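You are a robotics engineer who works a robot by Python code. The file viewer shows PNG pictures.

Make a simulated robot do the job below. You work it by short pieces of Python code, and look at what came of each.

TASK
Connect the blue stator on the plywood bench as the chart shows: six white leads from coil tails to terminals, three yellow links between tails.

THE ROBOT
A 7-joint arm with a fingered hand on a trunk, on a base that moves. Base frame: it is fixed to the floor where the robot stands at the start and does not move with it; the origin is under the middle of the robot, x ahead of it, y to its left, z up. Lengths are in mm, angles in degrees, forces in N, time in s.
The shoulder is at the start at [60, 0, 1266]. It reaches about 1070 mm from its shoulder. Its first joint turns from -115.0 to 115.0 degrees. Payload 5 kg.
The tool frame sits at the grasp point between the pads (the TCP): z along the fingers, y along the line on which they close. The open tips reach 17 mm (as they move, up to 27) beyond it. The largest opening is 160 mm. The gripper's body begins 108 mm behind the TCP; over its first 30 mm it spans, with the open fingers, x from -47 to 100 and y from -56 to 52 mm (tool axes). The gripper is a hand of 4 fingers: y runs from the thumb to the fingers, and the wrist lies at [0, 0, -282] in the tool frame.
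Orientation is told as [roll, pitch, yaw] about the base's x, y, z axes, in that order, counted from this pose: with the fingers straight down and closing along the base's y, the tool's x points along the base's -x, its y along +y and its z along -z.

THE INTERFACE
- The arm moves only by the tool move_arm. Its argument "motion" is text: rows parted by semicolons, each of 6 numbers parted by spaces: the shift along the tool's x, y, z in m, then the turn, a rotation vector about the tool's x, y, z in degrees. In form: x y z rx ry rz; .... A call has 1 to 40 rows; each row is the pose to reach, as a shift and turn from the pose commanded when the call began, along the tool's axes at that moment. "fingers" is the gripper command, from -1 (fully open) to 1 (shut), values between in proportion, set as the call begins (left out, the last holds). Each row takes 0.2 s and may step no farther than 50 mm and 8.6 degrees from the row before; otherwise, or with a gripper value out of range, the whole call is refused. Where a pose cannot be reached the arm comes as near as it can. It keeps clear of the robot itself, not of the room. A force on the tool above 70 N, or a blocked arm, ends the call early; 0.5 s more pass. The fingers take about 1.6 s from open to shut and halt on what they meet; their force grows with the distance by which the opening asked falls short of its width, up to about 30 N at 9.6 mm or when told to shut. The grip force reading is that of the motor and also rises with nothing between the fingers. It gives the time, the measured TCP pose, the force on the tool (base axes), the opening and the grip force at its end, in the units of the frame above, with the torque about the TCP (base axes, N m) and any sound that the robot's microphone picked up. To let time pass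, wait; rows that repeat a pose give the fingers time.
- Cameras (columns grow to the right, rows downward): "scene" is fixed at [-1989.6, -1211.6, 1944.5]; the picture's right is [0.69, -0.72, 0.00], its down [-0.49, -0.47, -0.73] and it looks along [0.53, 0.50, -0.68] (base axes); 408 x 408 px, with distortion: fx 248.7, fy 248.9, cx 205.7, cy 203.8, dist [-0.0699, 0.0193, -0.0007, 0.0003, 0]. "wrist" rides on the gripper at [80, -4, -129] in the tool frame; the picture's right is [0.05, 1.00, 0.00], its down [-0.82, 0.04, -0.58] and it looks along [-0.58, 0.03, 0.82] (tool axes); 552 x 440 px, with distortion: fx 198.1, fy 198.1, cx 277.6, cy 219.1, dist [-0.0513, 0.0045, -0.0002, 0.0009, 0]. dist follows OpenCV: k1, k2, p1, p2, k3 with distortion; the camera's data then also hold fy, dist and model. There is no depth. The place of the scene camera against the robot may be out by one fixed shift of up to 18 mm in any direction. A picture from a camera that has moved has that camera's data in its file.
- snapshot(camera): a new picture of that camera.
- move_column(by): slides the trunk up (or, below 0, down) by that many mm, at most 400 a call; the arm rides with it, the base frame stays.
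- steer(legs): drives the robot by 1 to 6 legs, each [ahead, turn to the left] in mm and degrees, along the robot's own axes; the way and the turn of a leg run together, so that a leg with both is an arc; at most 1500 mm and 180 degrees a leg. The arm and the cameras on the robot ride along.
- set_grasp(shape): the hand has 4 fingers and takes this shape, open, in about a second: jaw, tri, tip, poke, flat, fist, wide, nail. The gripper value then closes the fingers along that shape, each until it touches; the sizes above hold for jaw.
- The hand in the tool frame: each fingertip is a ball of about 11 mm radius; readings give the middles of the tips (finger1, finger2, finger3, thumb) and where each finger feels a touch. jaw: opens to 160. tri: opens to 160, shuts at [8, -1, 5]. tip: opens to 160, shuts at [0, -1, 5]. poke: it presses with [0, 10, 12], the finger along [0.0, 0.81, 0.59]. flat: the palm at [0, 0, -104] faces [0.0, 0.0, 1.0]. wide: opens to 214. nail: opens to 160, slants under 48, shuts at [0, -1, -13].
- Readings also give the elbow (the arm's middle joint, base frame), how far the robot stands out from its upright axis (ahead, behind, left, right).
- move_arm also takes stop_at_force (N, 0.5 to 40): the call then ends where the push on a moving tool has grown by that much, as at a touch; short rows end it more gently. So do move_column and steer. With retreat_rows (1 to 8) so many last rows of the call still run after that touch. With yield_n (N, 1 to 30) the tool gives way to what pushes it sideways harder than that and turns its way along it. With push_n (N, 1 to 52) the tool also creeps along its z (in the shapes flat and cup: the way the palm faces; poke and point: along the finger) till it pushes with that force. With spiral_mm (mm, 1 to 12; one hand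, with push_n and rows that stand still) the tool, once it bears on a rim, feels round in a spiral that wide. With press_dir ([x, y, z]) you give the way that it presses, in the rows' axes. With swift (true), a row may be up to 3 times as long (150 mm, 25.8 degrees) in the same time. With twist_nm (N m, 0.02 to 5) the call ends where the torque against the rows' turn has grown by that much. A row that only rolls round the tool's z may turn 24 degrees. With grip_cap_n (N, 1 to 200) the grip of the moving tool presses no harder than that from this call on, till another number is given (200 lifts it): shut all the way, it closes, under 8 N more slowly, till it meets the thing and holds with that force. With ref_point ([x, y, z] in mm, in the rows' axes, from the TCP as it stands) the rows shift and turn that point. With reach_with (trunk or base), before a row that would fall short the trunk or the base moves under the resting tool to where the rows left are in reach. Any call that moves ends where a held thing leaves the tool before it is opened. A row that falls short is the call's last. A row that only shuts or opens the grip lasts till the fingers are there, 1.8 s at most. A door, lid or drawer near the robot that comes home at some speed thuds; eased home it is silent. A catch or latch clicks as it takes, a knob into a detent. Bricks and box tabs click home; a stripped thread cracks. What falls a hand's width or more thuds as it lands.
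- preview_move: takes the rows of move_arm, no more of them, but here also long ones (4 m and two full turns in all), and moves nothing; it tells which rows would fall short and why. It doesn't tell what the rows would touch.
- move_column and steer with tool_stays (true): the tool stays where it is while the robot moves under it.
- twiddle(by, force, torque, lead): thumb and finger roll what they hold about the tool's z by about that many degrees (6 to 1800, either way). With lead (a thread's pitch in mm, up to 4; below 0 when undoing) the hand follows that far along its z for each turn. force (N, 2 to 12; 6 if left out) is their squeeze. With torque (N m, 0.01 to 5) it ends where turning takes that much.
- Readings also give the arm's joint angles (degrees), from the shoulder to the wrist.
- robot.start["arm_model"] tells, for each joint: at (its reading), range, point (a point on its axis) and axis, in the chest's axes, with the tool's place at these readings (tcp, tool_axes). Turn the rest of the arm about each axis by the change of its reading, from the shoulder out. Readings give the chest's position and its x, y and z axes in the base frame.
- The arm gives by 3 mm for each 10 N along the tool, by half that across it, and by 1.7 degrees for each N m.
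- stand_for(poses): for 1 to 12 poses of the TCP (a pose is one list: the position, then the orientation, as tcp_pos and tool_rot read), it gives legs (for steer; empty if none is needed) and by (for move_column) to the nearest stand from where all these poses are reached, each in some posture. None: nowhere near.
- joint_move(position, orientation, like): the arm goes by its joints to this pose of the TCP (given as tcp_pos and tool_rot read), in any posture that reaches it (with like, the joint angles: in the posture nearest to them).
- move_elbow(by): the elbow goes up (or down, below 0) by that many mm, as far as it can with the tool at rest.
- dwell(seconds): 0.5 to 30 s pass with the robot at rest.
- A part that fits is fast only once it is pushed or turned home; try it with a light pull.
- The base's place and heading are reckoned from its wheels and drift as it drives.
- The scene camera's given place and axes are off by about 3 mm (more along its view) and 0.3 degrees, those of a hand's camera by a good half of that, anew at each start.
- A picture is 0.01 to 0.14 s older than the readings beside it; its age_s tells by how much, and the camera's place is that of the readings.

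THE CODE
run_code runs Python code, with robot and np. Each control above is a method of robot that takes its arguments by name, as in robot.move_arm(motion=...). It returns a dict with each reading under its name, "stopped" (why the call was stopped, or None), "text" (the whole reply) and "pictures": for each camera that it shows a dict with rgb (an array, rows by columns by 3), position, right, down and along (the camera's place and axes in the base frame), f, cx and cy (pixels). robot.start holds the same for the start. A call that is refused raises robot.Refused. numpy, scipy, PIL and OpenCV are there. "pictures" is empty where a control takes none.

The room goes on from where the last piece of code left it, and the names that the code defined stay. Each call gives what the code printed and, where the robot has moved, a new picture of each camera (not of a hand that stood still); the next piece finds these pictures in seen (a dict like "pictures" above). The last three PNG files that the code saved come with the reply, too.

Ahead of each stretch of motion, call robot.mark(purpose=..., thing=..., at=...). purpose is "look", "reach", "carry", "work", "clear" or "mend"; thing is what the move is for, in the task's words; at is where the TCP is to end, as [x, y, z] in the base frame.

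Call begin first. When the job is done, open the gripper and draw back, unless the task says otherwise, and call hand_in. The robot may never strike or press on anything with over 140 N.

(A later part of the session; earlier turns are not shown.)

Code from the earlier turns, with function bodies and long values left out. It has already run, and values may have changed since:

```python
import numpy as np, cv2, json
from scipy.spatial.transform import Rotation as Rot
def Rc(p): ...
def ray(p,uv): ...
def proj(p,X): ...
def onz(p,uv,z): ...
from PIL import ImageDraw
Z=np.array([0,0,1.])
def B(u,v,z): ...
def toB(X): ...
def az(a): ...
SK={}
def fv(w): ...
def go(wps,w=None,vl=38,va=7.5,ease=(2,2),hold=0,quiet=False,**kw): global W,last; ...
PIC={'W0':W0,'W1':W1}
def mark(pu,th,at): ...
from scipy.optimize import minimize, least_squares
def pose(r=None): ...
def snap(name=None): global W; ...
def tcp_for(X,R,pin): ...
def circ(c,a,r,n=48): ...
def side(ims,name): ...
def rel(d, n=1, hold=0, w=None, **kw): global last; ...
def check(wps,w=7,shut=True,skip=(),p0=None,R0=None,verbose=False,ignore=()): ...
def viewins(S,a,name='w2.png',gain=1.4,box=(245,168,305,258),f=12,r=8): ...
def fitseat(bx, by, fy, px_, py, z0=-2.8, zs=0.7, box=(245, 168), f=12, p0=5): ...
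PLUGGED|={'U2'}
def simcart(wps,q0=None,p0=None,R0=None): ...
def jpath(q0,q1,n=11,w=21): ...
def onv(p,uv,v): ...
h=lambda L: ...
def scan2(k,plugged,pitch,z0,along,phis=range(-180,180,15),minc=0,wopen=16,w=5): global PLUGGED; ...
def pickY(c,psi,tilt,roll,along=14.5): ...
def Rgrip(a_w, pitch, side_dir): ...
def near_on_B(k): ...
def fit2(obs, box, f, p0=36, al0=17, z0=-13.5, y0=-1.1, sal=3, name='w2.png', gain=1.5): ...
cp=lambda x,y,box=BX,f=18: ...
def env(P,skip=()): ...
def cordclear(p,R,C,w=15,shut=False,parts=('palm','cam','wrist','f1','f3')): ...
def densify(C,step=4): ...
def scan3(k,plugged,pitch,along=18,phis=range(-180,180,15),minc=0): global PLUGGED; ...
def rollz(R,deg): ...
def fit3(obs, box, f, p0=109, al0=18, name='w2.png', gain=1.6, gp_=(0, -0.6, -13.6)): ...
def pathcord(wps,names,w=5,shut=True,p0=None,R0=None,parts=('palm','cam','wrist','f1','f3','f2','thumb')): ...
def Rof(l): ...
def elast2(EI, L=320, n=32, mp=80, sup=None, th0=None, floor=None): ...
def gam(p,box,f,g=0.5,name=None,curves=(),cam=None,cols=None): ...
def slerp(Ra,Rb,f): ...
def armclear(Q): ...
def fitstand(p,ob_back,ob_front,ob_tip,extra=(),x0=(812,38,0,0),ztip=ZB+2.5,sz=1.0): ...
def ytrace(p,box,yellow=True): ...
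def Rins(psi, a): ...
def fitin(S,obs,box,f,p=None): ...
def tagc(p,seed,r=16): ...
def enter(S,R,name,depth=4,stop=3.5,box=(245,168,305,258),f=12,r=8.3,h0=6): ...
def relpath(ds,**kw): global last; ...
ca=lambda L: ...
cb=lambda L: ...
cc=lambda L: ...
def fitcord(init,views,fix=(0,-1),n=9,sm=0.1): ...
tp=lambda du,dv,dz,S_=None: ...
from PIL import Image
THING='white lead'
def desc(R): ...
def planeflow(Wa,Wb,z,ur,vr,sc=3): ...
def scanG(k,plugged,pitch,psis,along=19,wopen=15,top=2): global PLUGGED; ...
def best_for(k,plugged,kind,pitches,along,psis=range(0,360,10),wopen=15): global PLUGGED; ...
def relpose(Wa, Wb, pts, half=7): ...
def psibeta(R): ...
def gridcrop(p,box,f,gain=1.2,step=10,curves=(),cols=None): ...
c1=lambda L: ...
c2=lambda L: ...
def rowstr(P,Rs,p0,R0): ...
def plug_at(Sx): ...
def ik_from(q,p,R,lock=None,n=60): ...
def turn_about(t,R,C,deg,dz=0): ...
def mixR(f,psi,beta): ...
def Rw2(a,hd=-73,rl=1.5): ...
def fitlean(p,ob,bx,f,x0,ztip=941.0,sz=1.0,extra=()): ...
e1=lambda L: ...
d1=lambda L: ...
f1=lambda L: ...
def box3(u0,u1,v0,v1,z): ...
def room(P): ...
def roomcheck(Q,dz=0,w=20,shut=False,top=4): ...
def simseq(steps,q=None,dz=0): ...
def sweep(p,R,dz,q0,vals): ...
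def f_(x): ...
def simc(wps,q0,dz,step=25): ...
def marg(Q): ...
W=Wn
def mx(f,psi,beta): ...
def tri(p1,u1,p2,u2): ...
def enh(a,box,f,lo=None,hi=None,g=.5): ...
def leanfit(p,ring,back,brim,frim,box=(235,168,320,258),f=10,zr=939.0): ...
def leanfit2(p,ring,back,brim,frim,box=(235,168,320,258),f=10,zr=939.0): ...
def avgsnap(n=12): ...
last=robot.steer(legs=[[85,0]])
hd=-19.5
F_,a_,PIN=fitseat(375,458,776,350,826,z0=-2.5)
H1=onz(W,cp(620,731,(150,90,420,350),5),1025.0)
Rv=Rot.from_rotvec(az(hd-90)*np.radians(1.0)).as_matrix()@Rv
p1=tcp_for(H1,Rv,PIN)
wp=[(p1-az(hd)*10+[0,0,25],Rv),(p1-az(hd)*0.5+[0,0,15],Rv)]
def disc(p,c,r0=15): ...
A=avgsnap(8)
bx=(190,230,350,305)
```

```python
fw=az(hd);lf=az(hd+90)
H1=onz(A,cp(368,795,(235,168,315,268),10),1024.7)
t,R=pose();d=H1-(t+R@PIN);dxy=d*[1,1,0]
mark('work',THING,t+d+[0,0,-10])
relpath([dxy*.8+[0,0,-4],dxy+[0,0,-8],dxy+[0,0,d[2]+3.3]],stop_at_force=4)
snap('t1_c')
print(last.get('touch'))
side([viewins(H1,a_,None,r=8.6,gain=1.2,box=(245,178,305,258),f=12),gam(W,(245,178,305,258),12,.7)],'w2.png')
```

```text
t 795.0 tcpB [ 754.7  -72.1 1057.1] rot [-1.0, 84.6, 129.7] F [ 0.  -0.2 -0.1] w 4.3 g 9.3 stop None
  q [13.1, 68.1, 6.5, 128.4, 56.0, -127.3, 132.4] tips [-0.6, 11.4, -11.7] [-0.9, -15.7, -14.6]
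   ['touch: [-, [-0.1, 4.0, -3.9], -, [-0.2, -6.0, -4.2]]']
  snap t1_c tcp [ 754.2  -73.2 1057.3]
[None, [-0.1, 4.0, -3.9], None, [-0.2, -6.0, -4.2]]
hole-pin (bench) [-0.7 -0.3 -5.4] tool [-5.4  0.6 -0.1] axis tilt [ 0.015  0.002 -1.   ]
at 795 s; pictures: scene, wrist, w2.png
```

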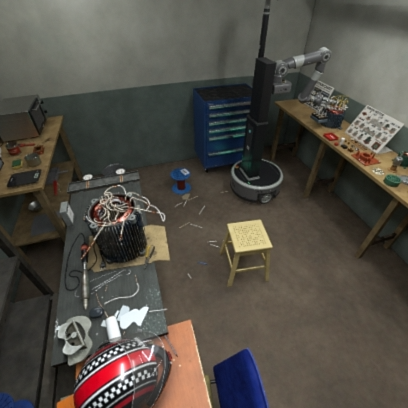

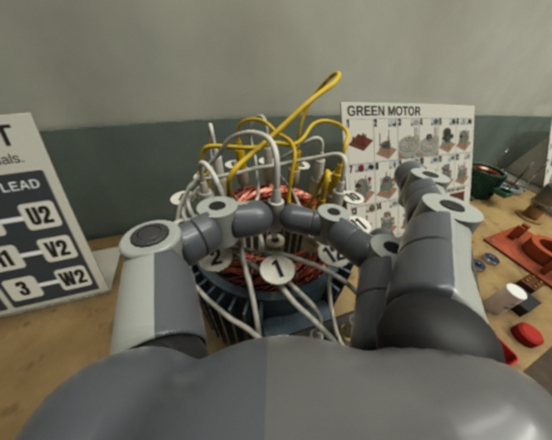

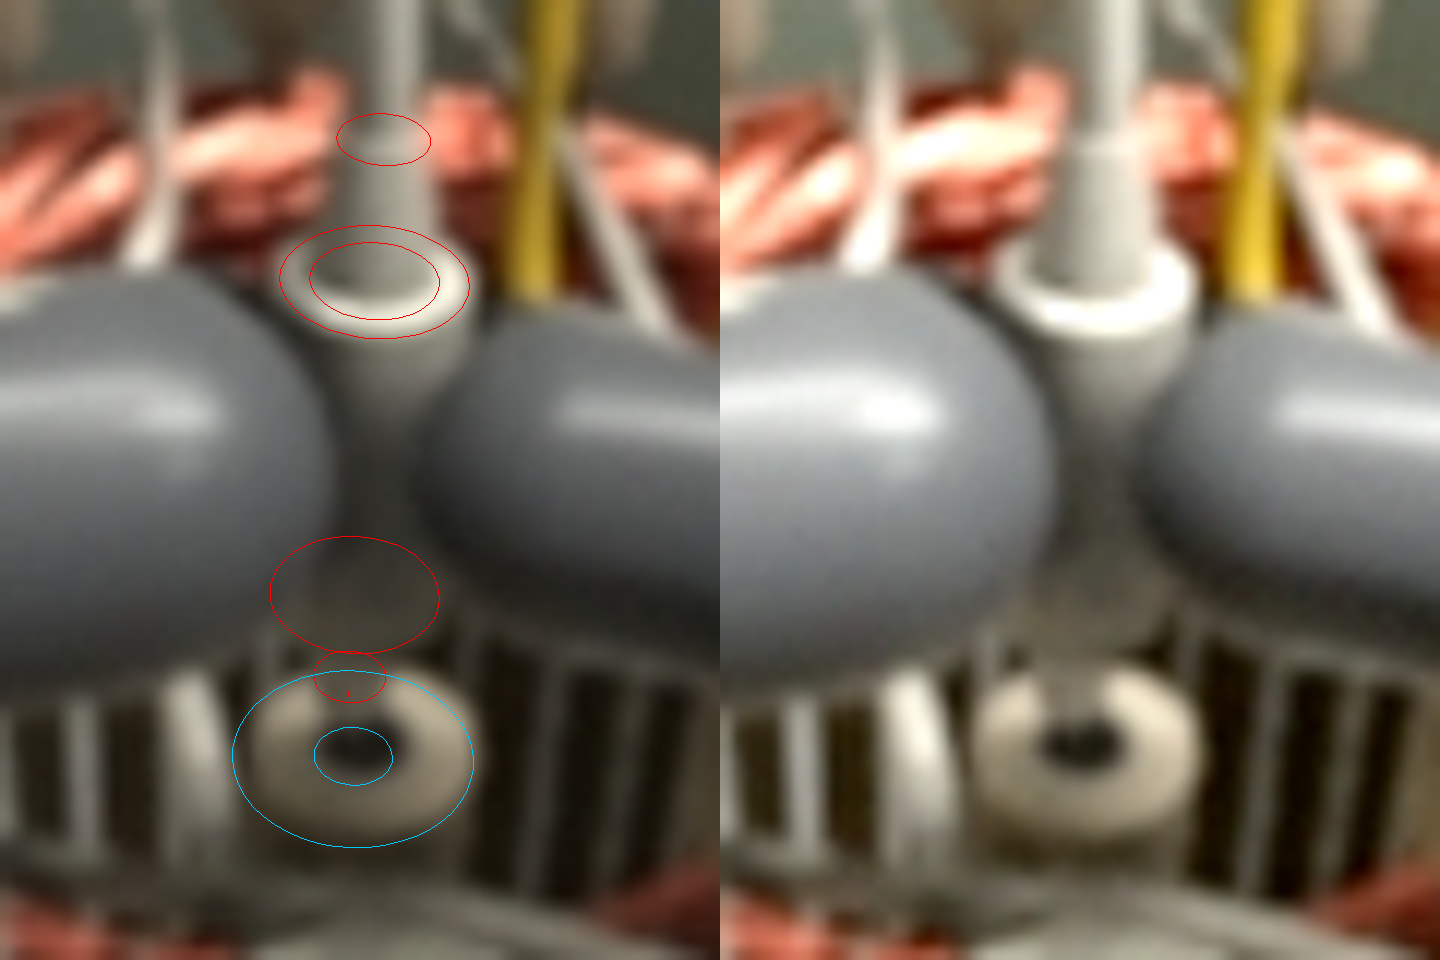

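```python
A2=avgsnap(8)
def track(p0,p1,uvs,win=13):
    g0=cv2.cvtColor(p0['rgb'],cv2.COLOR_RGB2GRAY);g1=cv2.cvtColor(p1['rgb'],cv2.COLOR_RGB2GRAY)
    q,st,er=cv2.calcOpticalFlowPyrLK(g0,g1,np.array(uvs,np.float32).reshape(-1,1,2),None,winSize=(win,win),maxLevel=2)
    return q.reshape(-1,2),er.ravel()
F0=[((271.3,247),1024.7),((274,275),1018),((213,264),1018),((486,262),822),((520,335),845),((27,292),850),((75,282),850),((66,244),900),((6,256),900),((345,338),940),((258,330),975)]
far=[(352,116),(385,115),(410,116),(440,118),(22,125),(405,151),(443,148)]
uv0=np.array([f[0] for f in F0]+far,float);uv1,er=track(A,A2,uv0)
X=np.array([onz(A,np.array(f[0],float),f[1]) for f in F0]+[A['position']+ray(A,np.array(u,float))*(420 if u[0]>300 else 450) for u in far])
def res(d):
    Rr=Rot.from_rotvec(d[3:],degrees=True).as_matrix();return (proj(A,A['position']+(X-d[:3]-A['position'])@Rr)-uv1).ravel()
o=least_squares(res,np.zeros(6),loss='soft_l1',f_scale=.3);d=o.x
tA=A['tcp'][0];Rr=Rot.from_rotvec(d[3:],degrees=True).as_matrix();dt=d[:3]+Rr@(tA-A['position'])-(tA-A['position'])
print('tcp shift fwd,left,z',(dt@fw).round(1),(dt@lf).round(1),dt[2].round(1),d[3:].round(2));print(np.linalg.norm(o.fun.reshape(-1,2),axis=1).round(1))
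```

```text
tcp shift fwd,left,z -1.2 2.5 -8.5 [-0.22  0.07 -0.01]
[0.5 0.6 0.1 1.8 1.7 0.6 0.4 0.2 0.3 3.3 1.7 0.7 0.1 0.3 1.  1.5 0.2 1. ]
at 795 s; pictures: none, as the robot has not moved
```

```python
d=-lf*1.35-fw*0.2
relpath([d+B(0,0,-1),d+B(0,0,-2.5),d+B(0,0,-4),d+B(0,0,-5.3),d+B(0,0,-6.6),d+B(0,0,-7.8)],stop_at_force=3.5)
snap('t1_e')
print(last.get('touch'),toB(np.array(last['contact_force'])).round(1))
side([viewins(H1,a_,None,r=8.6,gain=1.2,box=(245,178,305,258),f=12),gam(W,(245,178,305,258),12,.7)],'w2.png')
```

```text
t 796.7 tcpB [ 754.3  -72.9 1051.2] rot [-1.0, 84.6, 129.7] F [-0.2 -0.4 -0.3] w 4.3 g 8.6 stop stopped in row 6: the force on the tool changed by as much as was asked; the commanded pose now lies on the row's line, as far along as the tool got
  q [13.3, 69.0, 6.4, 127.8, 56.1, -127.8, 132.7] tips [-0.6, 11.4, -11.7] [-0.9, -15.7, -14.6]
   ['touch: [-, [-0.3, 4.7, -3.5], -, [0.4, -7.4, -3.6]]', "stopped in row 6: the force on the tool changed by as much as was asked; the commanded pose now lies on the row's line, as far along as the tool got"]
  snap t1_e tcp [ 753.4  -72.4 1050.6]
[None, [-0.3, 4.7, -3.5], None, [0.4, -7.4, -3.6]] [-0.2 -0.4 -0.3]
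hole-pin (bench) [ 0.1 -1.1  1.2] tool [1.3 1.1 0.3] axis tilt [ 0.014  0.002 -1.   ]
at 797 s; pictures: scene, wrist, w2.png
```

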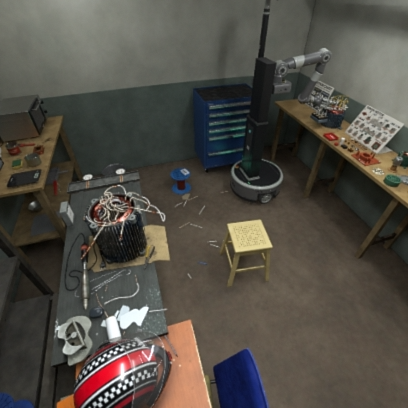

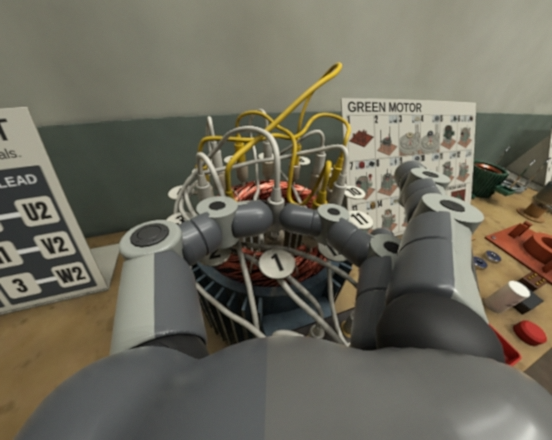

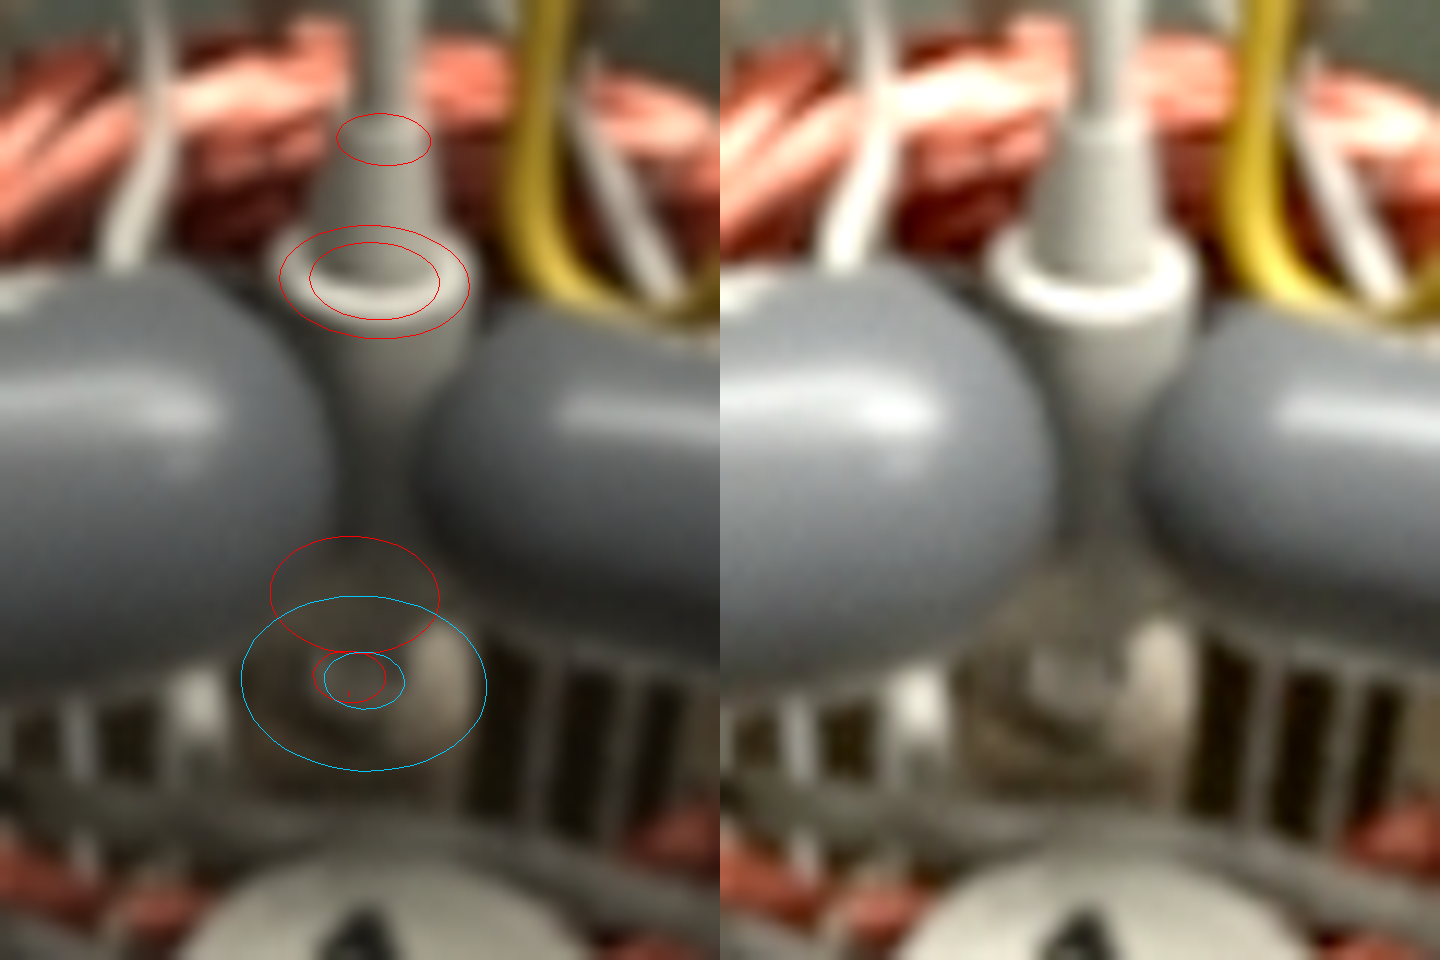

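```python
A3=avgsnap(12)
bx=(260,220,292,246)
side([enh(A3['rgb'],bx,26,20,130,.9),enh(PIC['t3_d2']['rgb'],bx,26,20,130,.9)],'o1.png')
```

```text
at 797 s; pictures: o1.png
```

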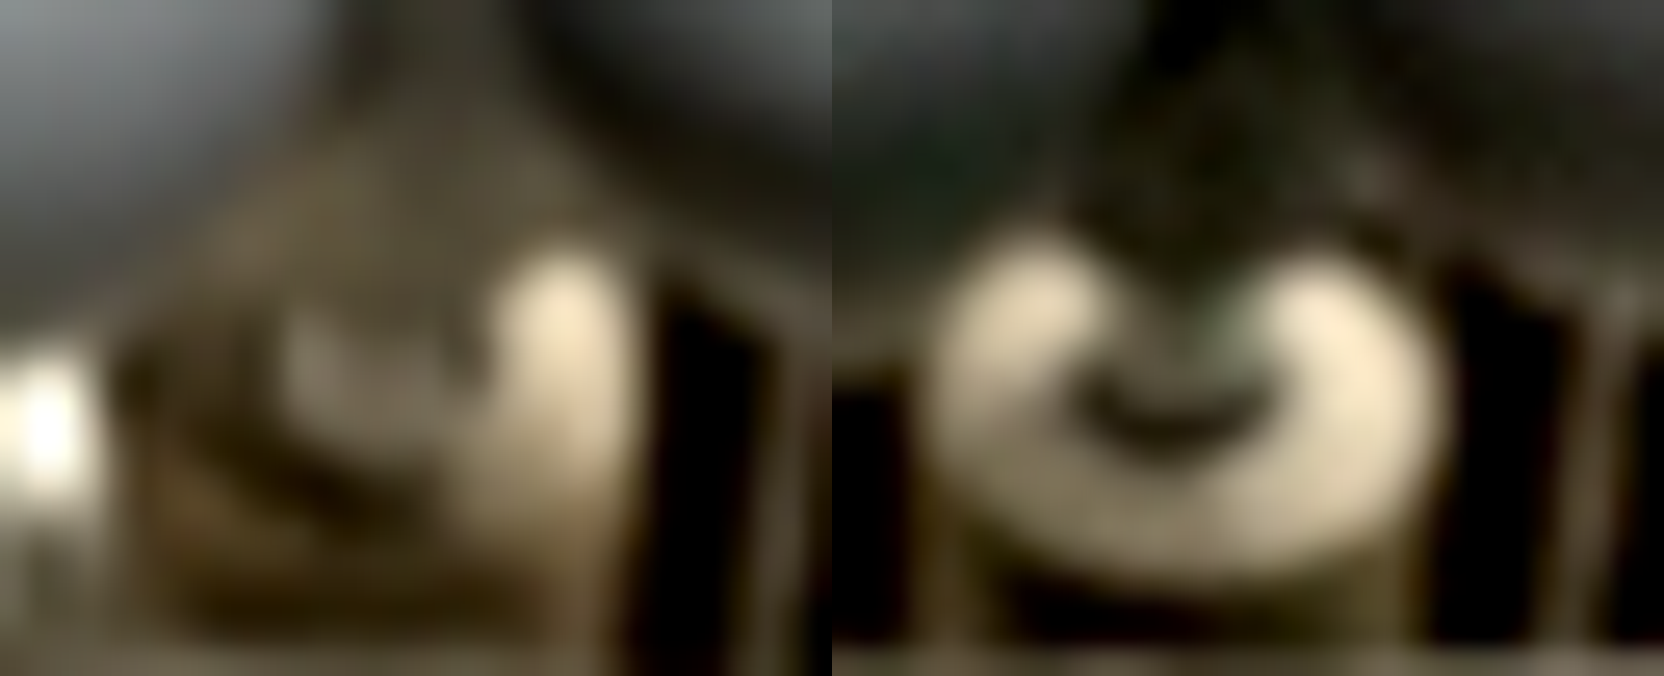

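```python
b12=(245,178,305,258)
to12=lambda x,y:((x/26+260-245)*12,(y/26+220-178)*12)
print(to12(378,383),to12(370,322))
a=leanfit2(A3,to12(378,383),372,326,to12(370,322)[1],box=b12,f=12,zr=1024.7)
fw_,lf_=fw,lf;fw,lf=az(-80),az(10)
b=leanfit2(PIC['t3_e'],(340,646),358,292,615,box=b12,f=12,zr=1024.7)
fw,lf=az(-65),az(25)
leanfit2(PIC['u1n_e'],(337,690),360,328,645,box=b12,f=12,zr=939.3)
fw,lf=fw_,lf_
side([a,b],'w2.png')
side([enh(A3['rgb'],(255,185,300,246),16,20,170,.8),enh(PIC['t3_e']['rgb'],(255,185,300,246),16,10,170,.7)],'o1.png')
```

```text
(354.46153846153857, 680.7692307692307) (350.7692307692307, 652.6153846153846)
gap, lean fwd, lean left [7.7 2.3 0.4] axis at x=0 (tool) [ 0.  -1.9 -0.7] along 18.3 hole tool [-26.   -1.7   0.6]
gap, lean fwd, lean left [ 8.8 -2.5  0.5] axis at x=0 (tool) [ 0.  -2.9 -3.2] along 13.4 hole tool [-22.1  -2.8  -0.4]
gap, lean fwd, lean left [10.6 -3.3  0. ] axis at x=0 (tool) [ 0.  -2.8 -5.2] along 14.5 hole tool [-24.9  -2.9  -1.7]
at 797 s; pictures: w2.png, o1.png
```

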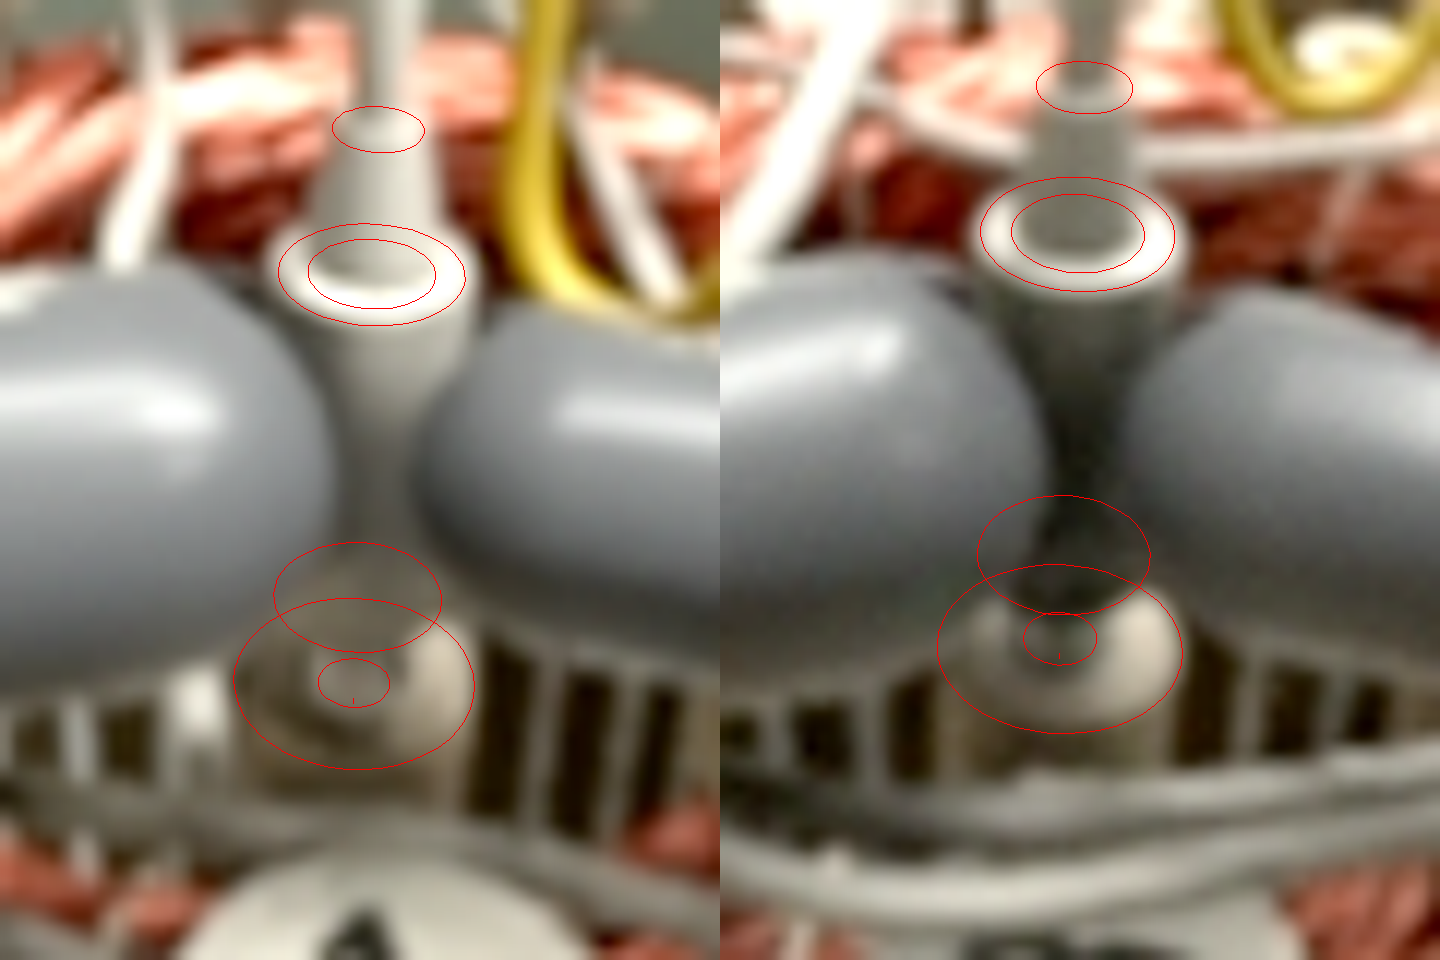

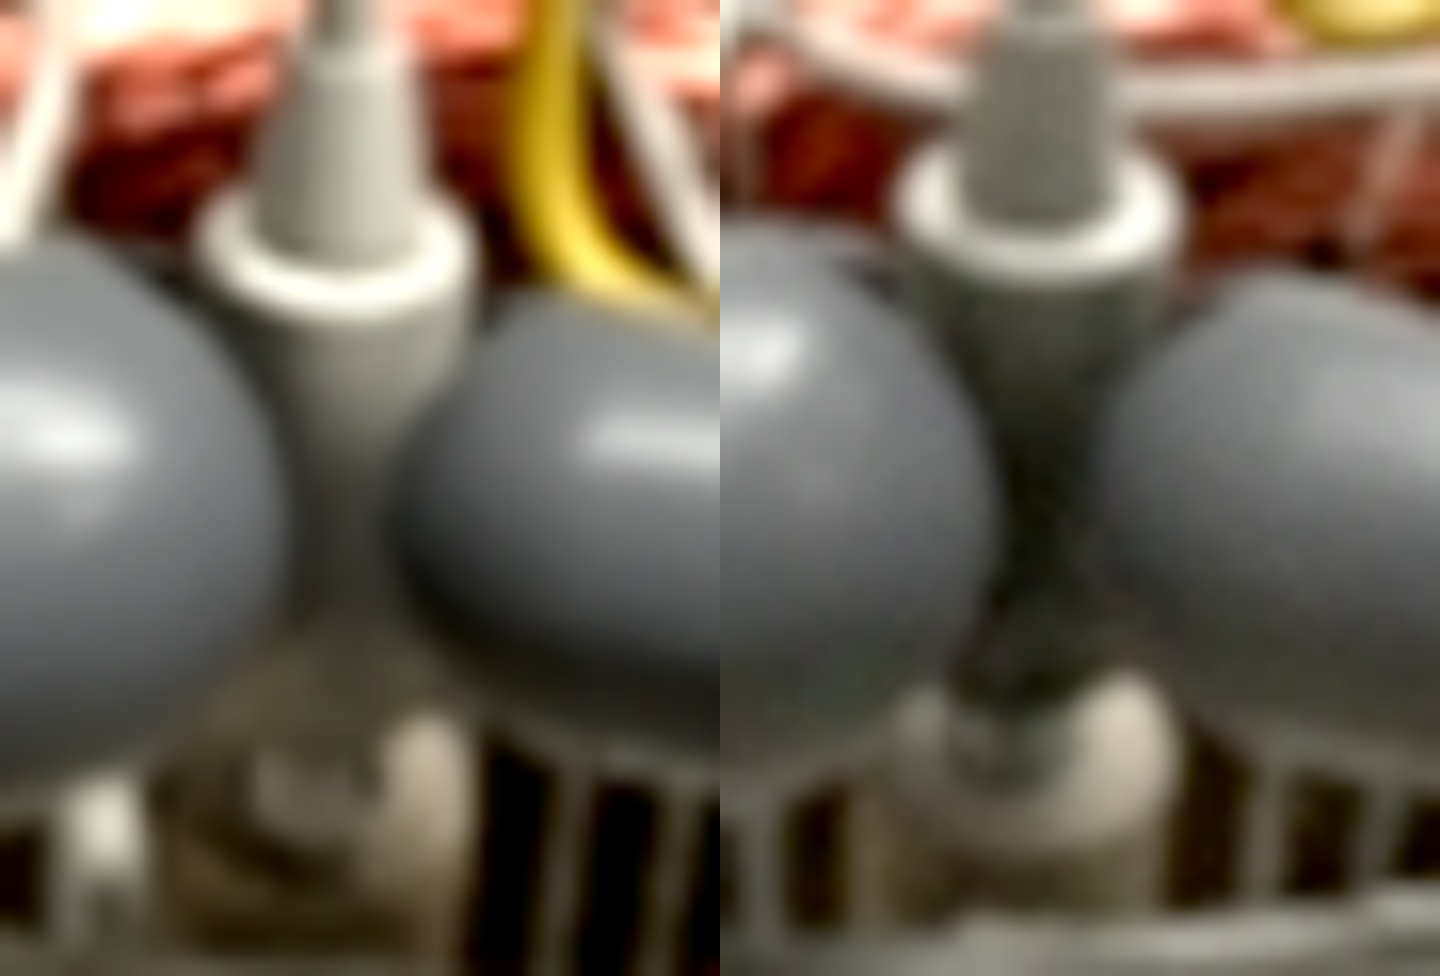

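```python
rel(B(0,0,-11.5)-fw*0.2-lf*0.3,7,hold=2,stop_at_force=17,fingers=1,grip_cap_n=24)
snap('t1_f')
print(toB(np.array(last.get('mean force',last['contact_force']))).round(1))
side([gam(W,b12,12,.6),gam(PIC['t3_f'],b12,12,.6)],'w2.png')
```

```text
t 798.6 tcpB [ 754.9  -73.6 1041.5] rot [-1.3, 84.7, 129.5] F [-1.6  0.8  8.8] w 1.9 g 23.7 stop None
  q [13.4, 70.5, 6.2, 126.4, 55.7, -128.0, 132.9] tips [-0.1, 10.8, -11.4] [0.2, -14.7, -12.7]
   ['mean force: [-2.03, 1.49, 9.26]', 'touch: [-, [-1.0, 3.8, -1.3], -, [-1.1, -7.5, -3.3]]', 'heard: snap']
  snap t1_f tcp [ 754.2  -75.  1042. ]
[-2.5  0.3  9.3]
at 799 s; pictures: scene, wrist, w2.png
```

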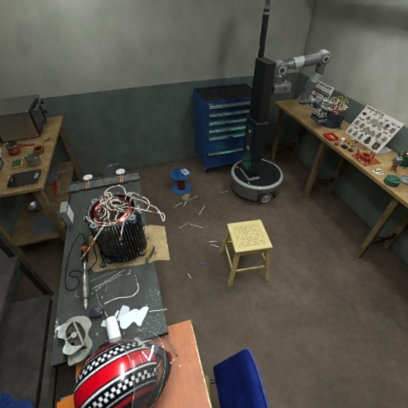

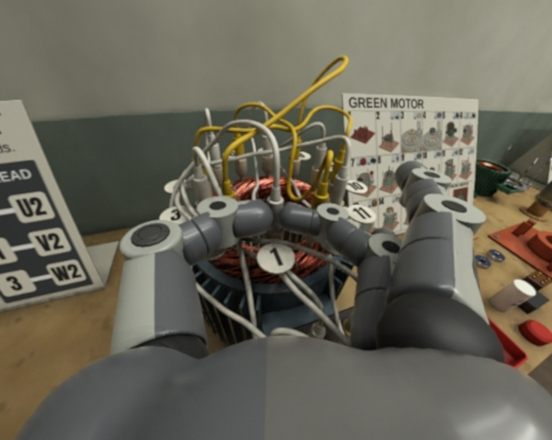

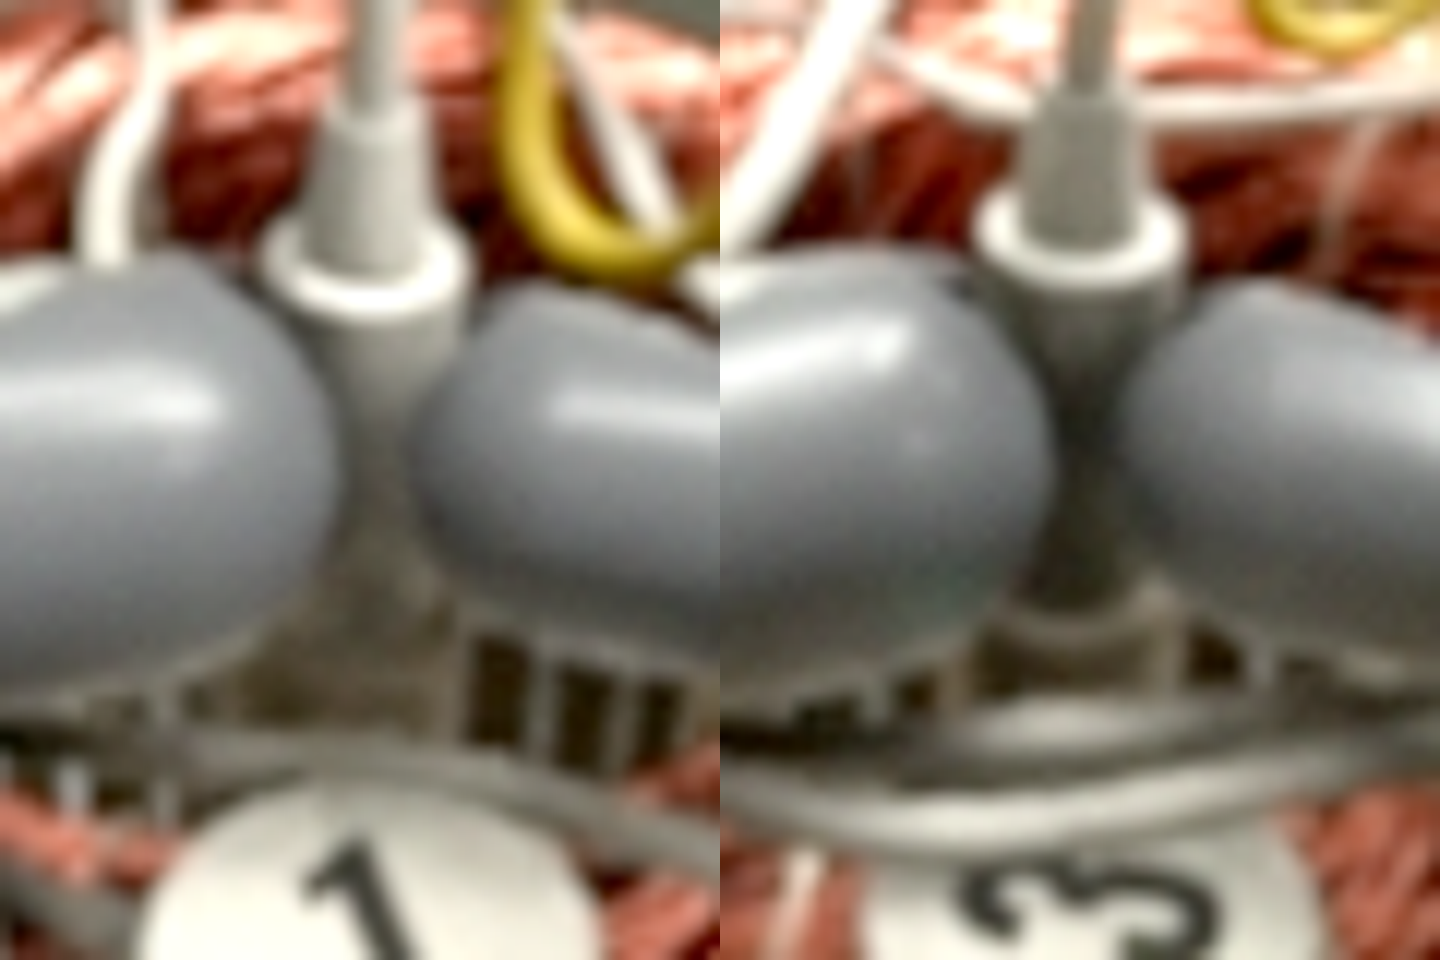

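```python
rel(B(0,0,5.0),2,hold=2)
snap('t1_g')
print(toB(np.array(last['mean force'])).round(1))
side([gam(PIC['t1_f'],b12,10,.6),gam(W,b12,10,.6)],'w2.png')
```

```text
t 799.5 tcpB [ 754.6  -73.4 1041.7] rot [-1.4, 84.5, 129.5] F [-1.   0.8 -7.3] w 1.2 g 23.8 stop None
  q [13.5, 70.3, 6.3, 126.7, 55.9, -128.1, 132.9] tips [-0.1, 10.8, -11.4] [0.2, -14.7, -12.7]
   ['mean force: [-0.23, 0.66, -5.81]', 'touch: [-, [-2.2, 4.1, -2.9], -, [-1.8, -7.4, -2.3]]']
  snap t1_g tcp [ 754.   -74.7 1041. ]
[-0.5  0.5 -5.8]
at 800 s; pictures: scene, wrist, w2.png
```

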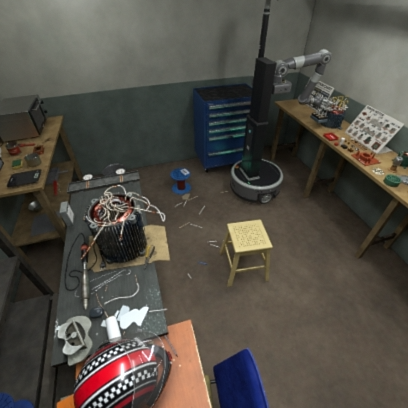

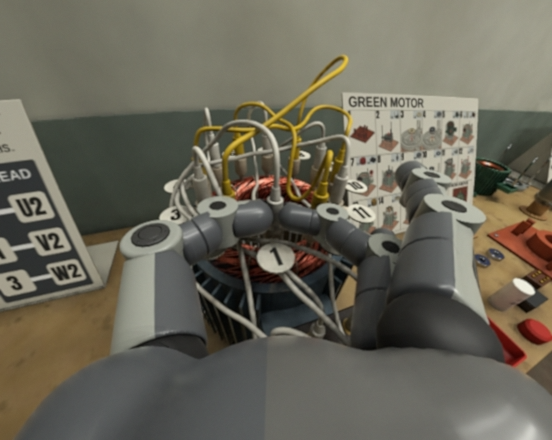

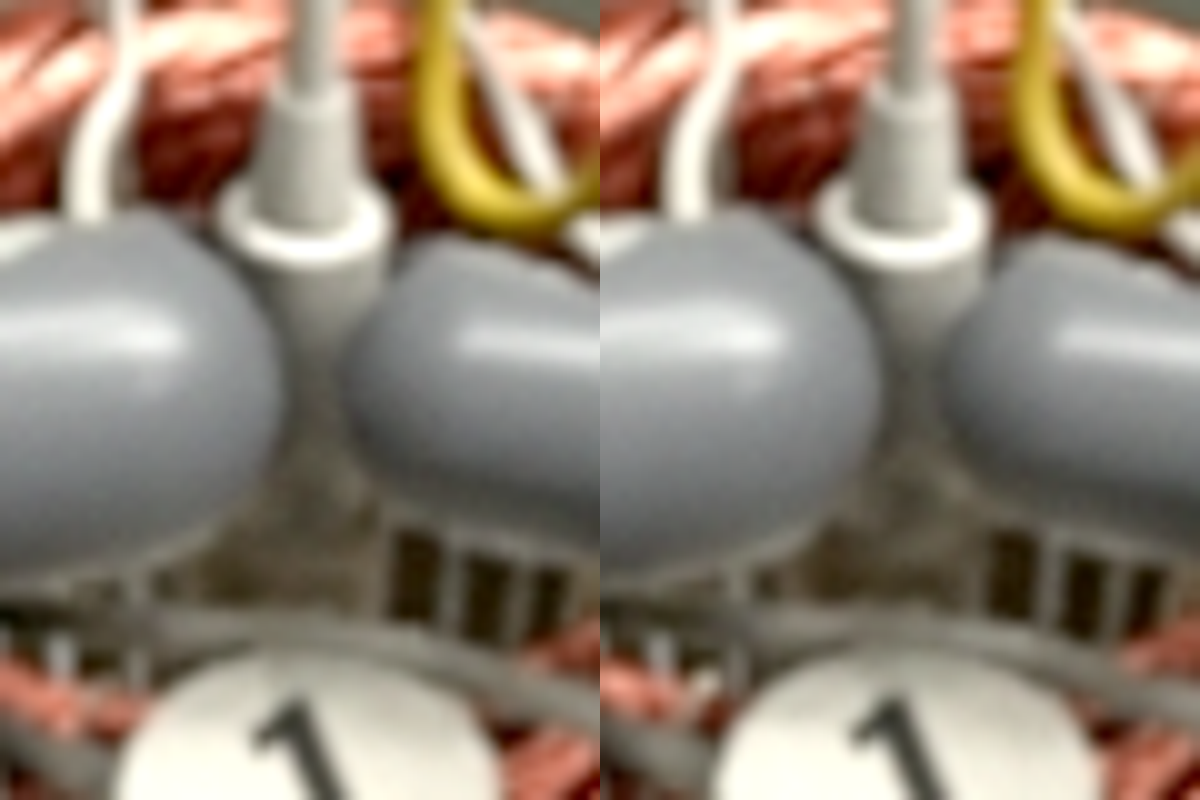

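```python
PLUGGED.add('1')
t,R=pose();b=-fw
mark('clear',THING,t+b*52+[0,0,10])
relpath([B(0,0,-1.7)+b*.5,B(0,0,-1.7)+b*.5,B(0,0,-1.5)+b*1.5,b*5,b*12+B(0,0,1),b*24+B(0,0,4),b*39+B(0,0,7),b*52+B(0,0,10)],fingers=fv(11),stop_at_force=10)
snap('t1_i')
A=avgsnap(10);PIC['t1_iA']=A
gam(A,(160,60,400,350),5,.8,'o1.png')
```

```text
t 802.6 tcpB [ 705.9  -55.4 1055.9] rot [-1.0, 84.5, 129.6] F [ 0.3 -0.1  0.6] w 12.4 g 0.0 stop None
  q [17.1, 71.4, 10.8, 134.0, 65.2, -143.6, 140.2] tips [0.4, 17.2, -12.0] [-0.3, -19.7, -14.3]
   []
  snap t1_i tcp [ 704.1  -55.3 1053.9]
at 803 s; pictures: scene, wrist, o1.png
```

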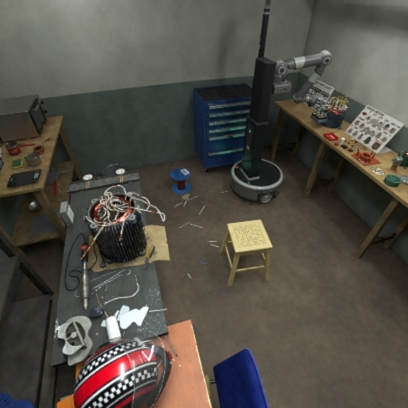

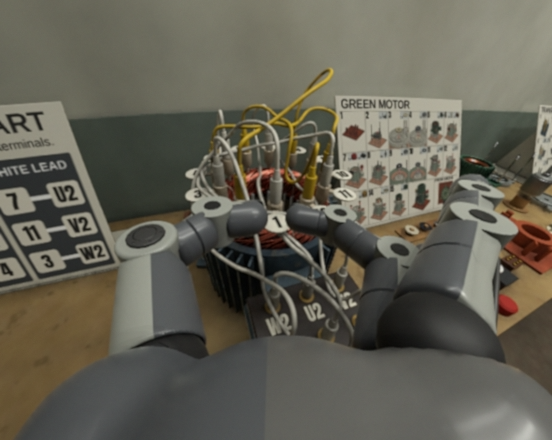

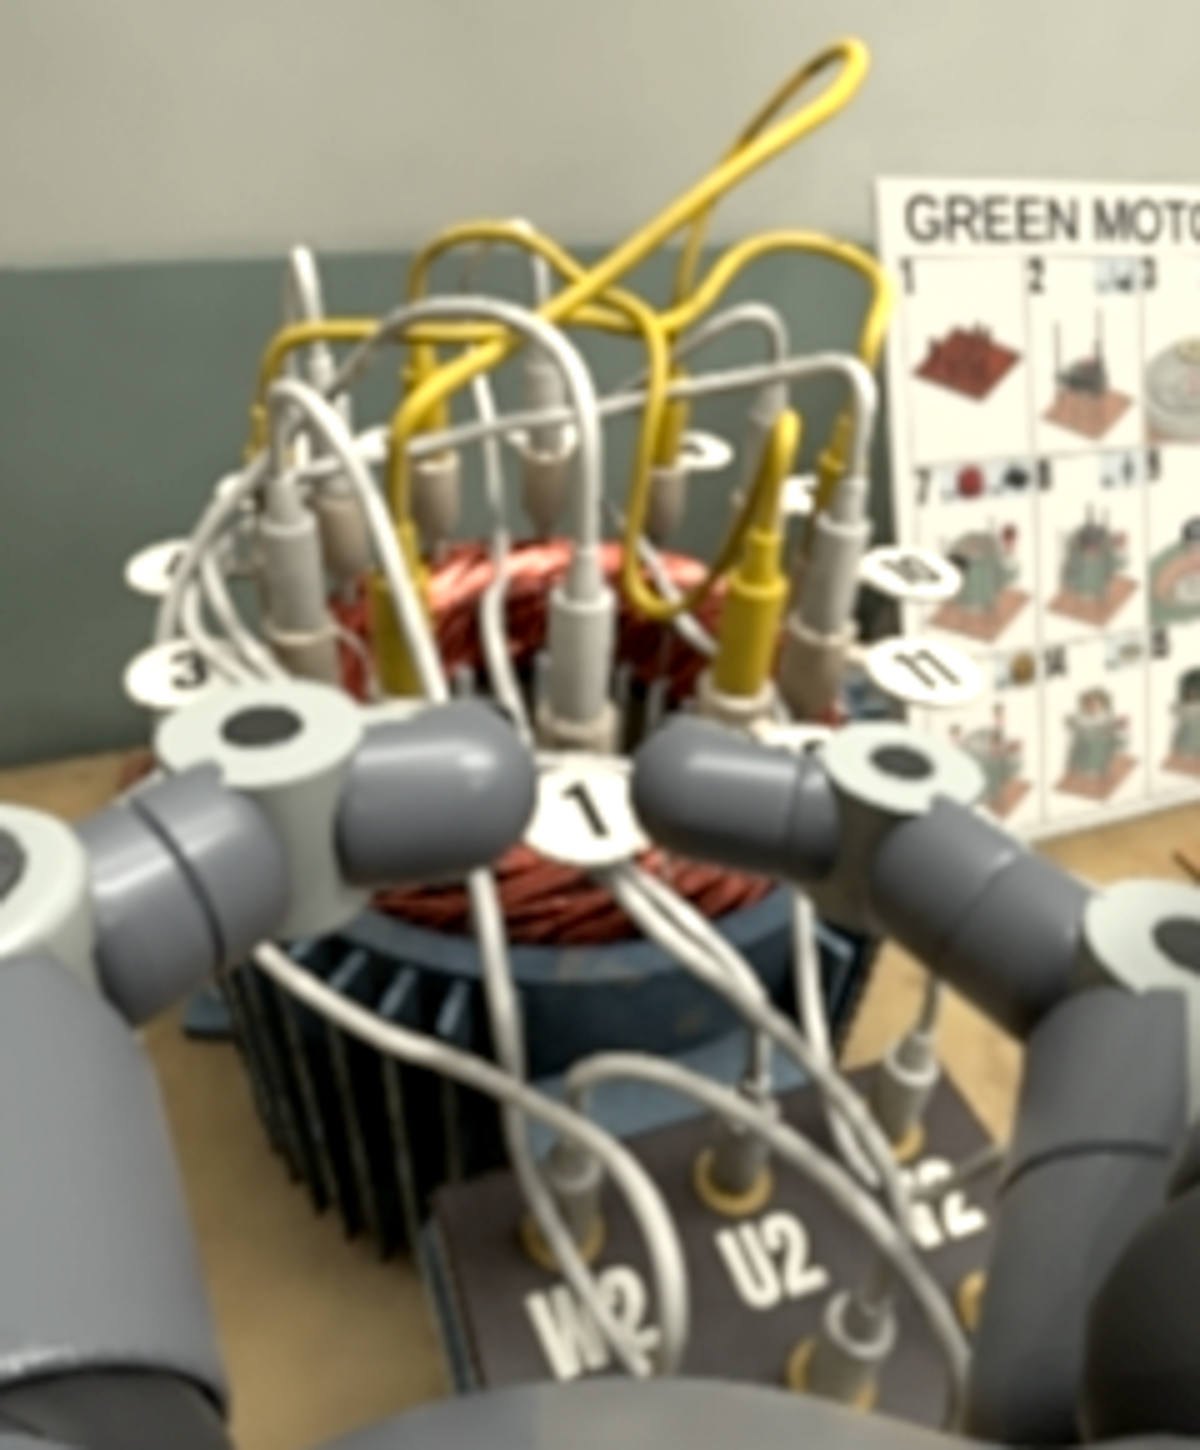

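```python
def tailcrop(p,k,off,f=9,ov=True):
    S=SK[k]+off;c=proj(p,S+[0,0,10]);sc=198/np.linalg.norm(S-p['position'])
    hw=int(22*sc+6);hh=int(34*sc+6)
    box=(int(c[0])-hw,max(0,int(c[1])-hh),int(c[0])+hw,int(c[1])+hh)
    ff=int(round(440/(box[3]-box[1])))
    cv=[circ(S,Z,8.4),circ(S+[0,0,26],Z,5.7)] if ov else []
    im=gam(p,box,ff,.8,None,curves=cv);d=ImageDraw.Draw(im);d.text((3,3),k,fill=(0,255,255));return im
def montage(ims,name,w=300,h=450,n=6):
    im=Image.new('RGB',(w*n,h*((len(ims)+n-1)//n)))
    for i,x in enumerate(ims): im.paste(x.crop((0,0,w,h)),((i%n)*w,(i//n)*h))
    im.save(name)
ks=[str(i) for i in range(1,13)]
montage([tailcrop(PIC['t1_iA'],k,B(1,0.5,-2.4)) for k in ks],'o1.png')
montage([tailcrop(PIC['term_all'],k,B(-0.6,2,-1.5)) for k in ks],'o2.png')
montage([tailcrop(PIC['t3_i'],k,B(1,0,-2.4)) for k in ks],'w2.png')
```

```text
at 803 s; pictures: o1.png, o2.png, w2.png
```

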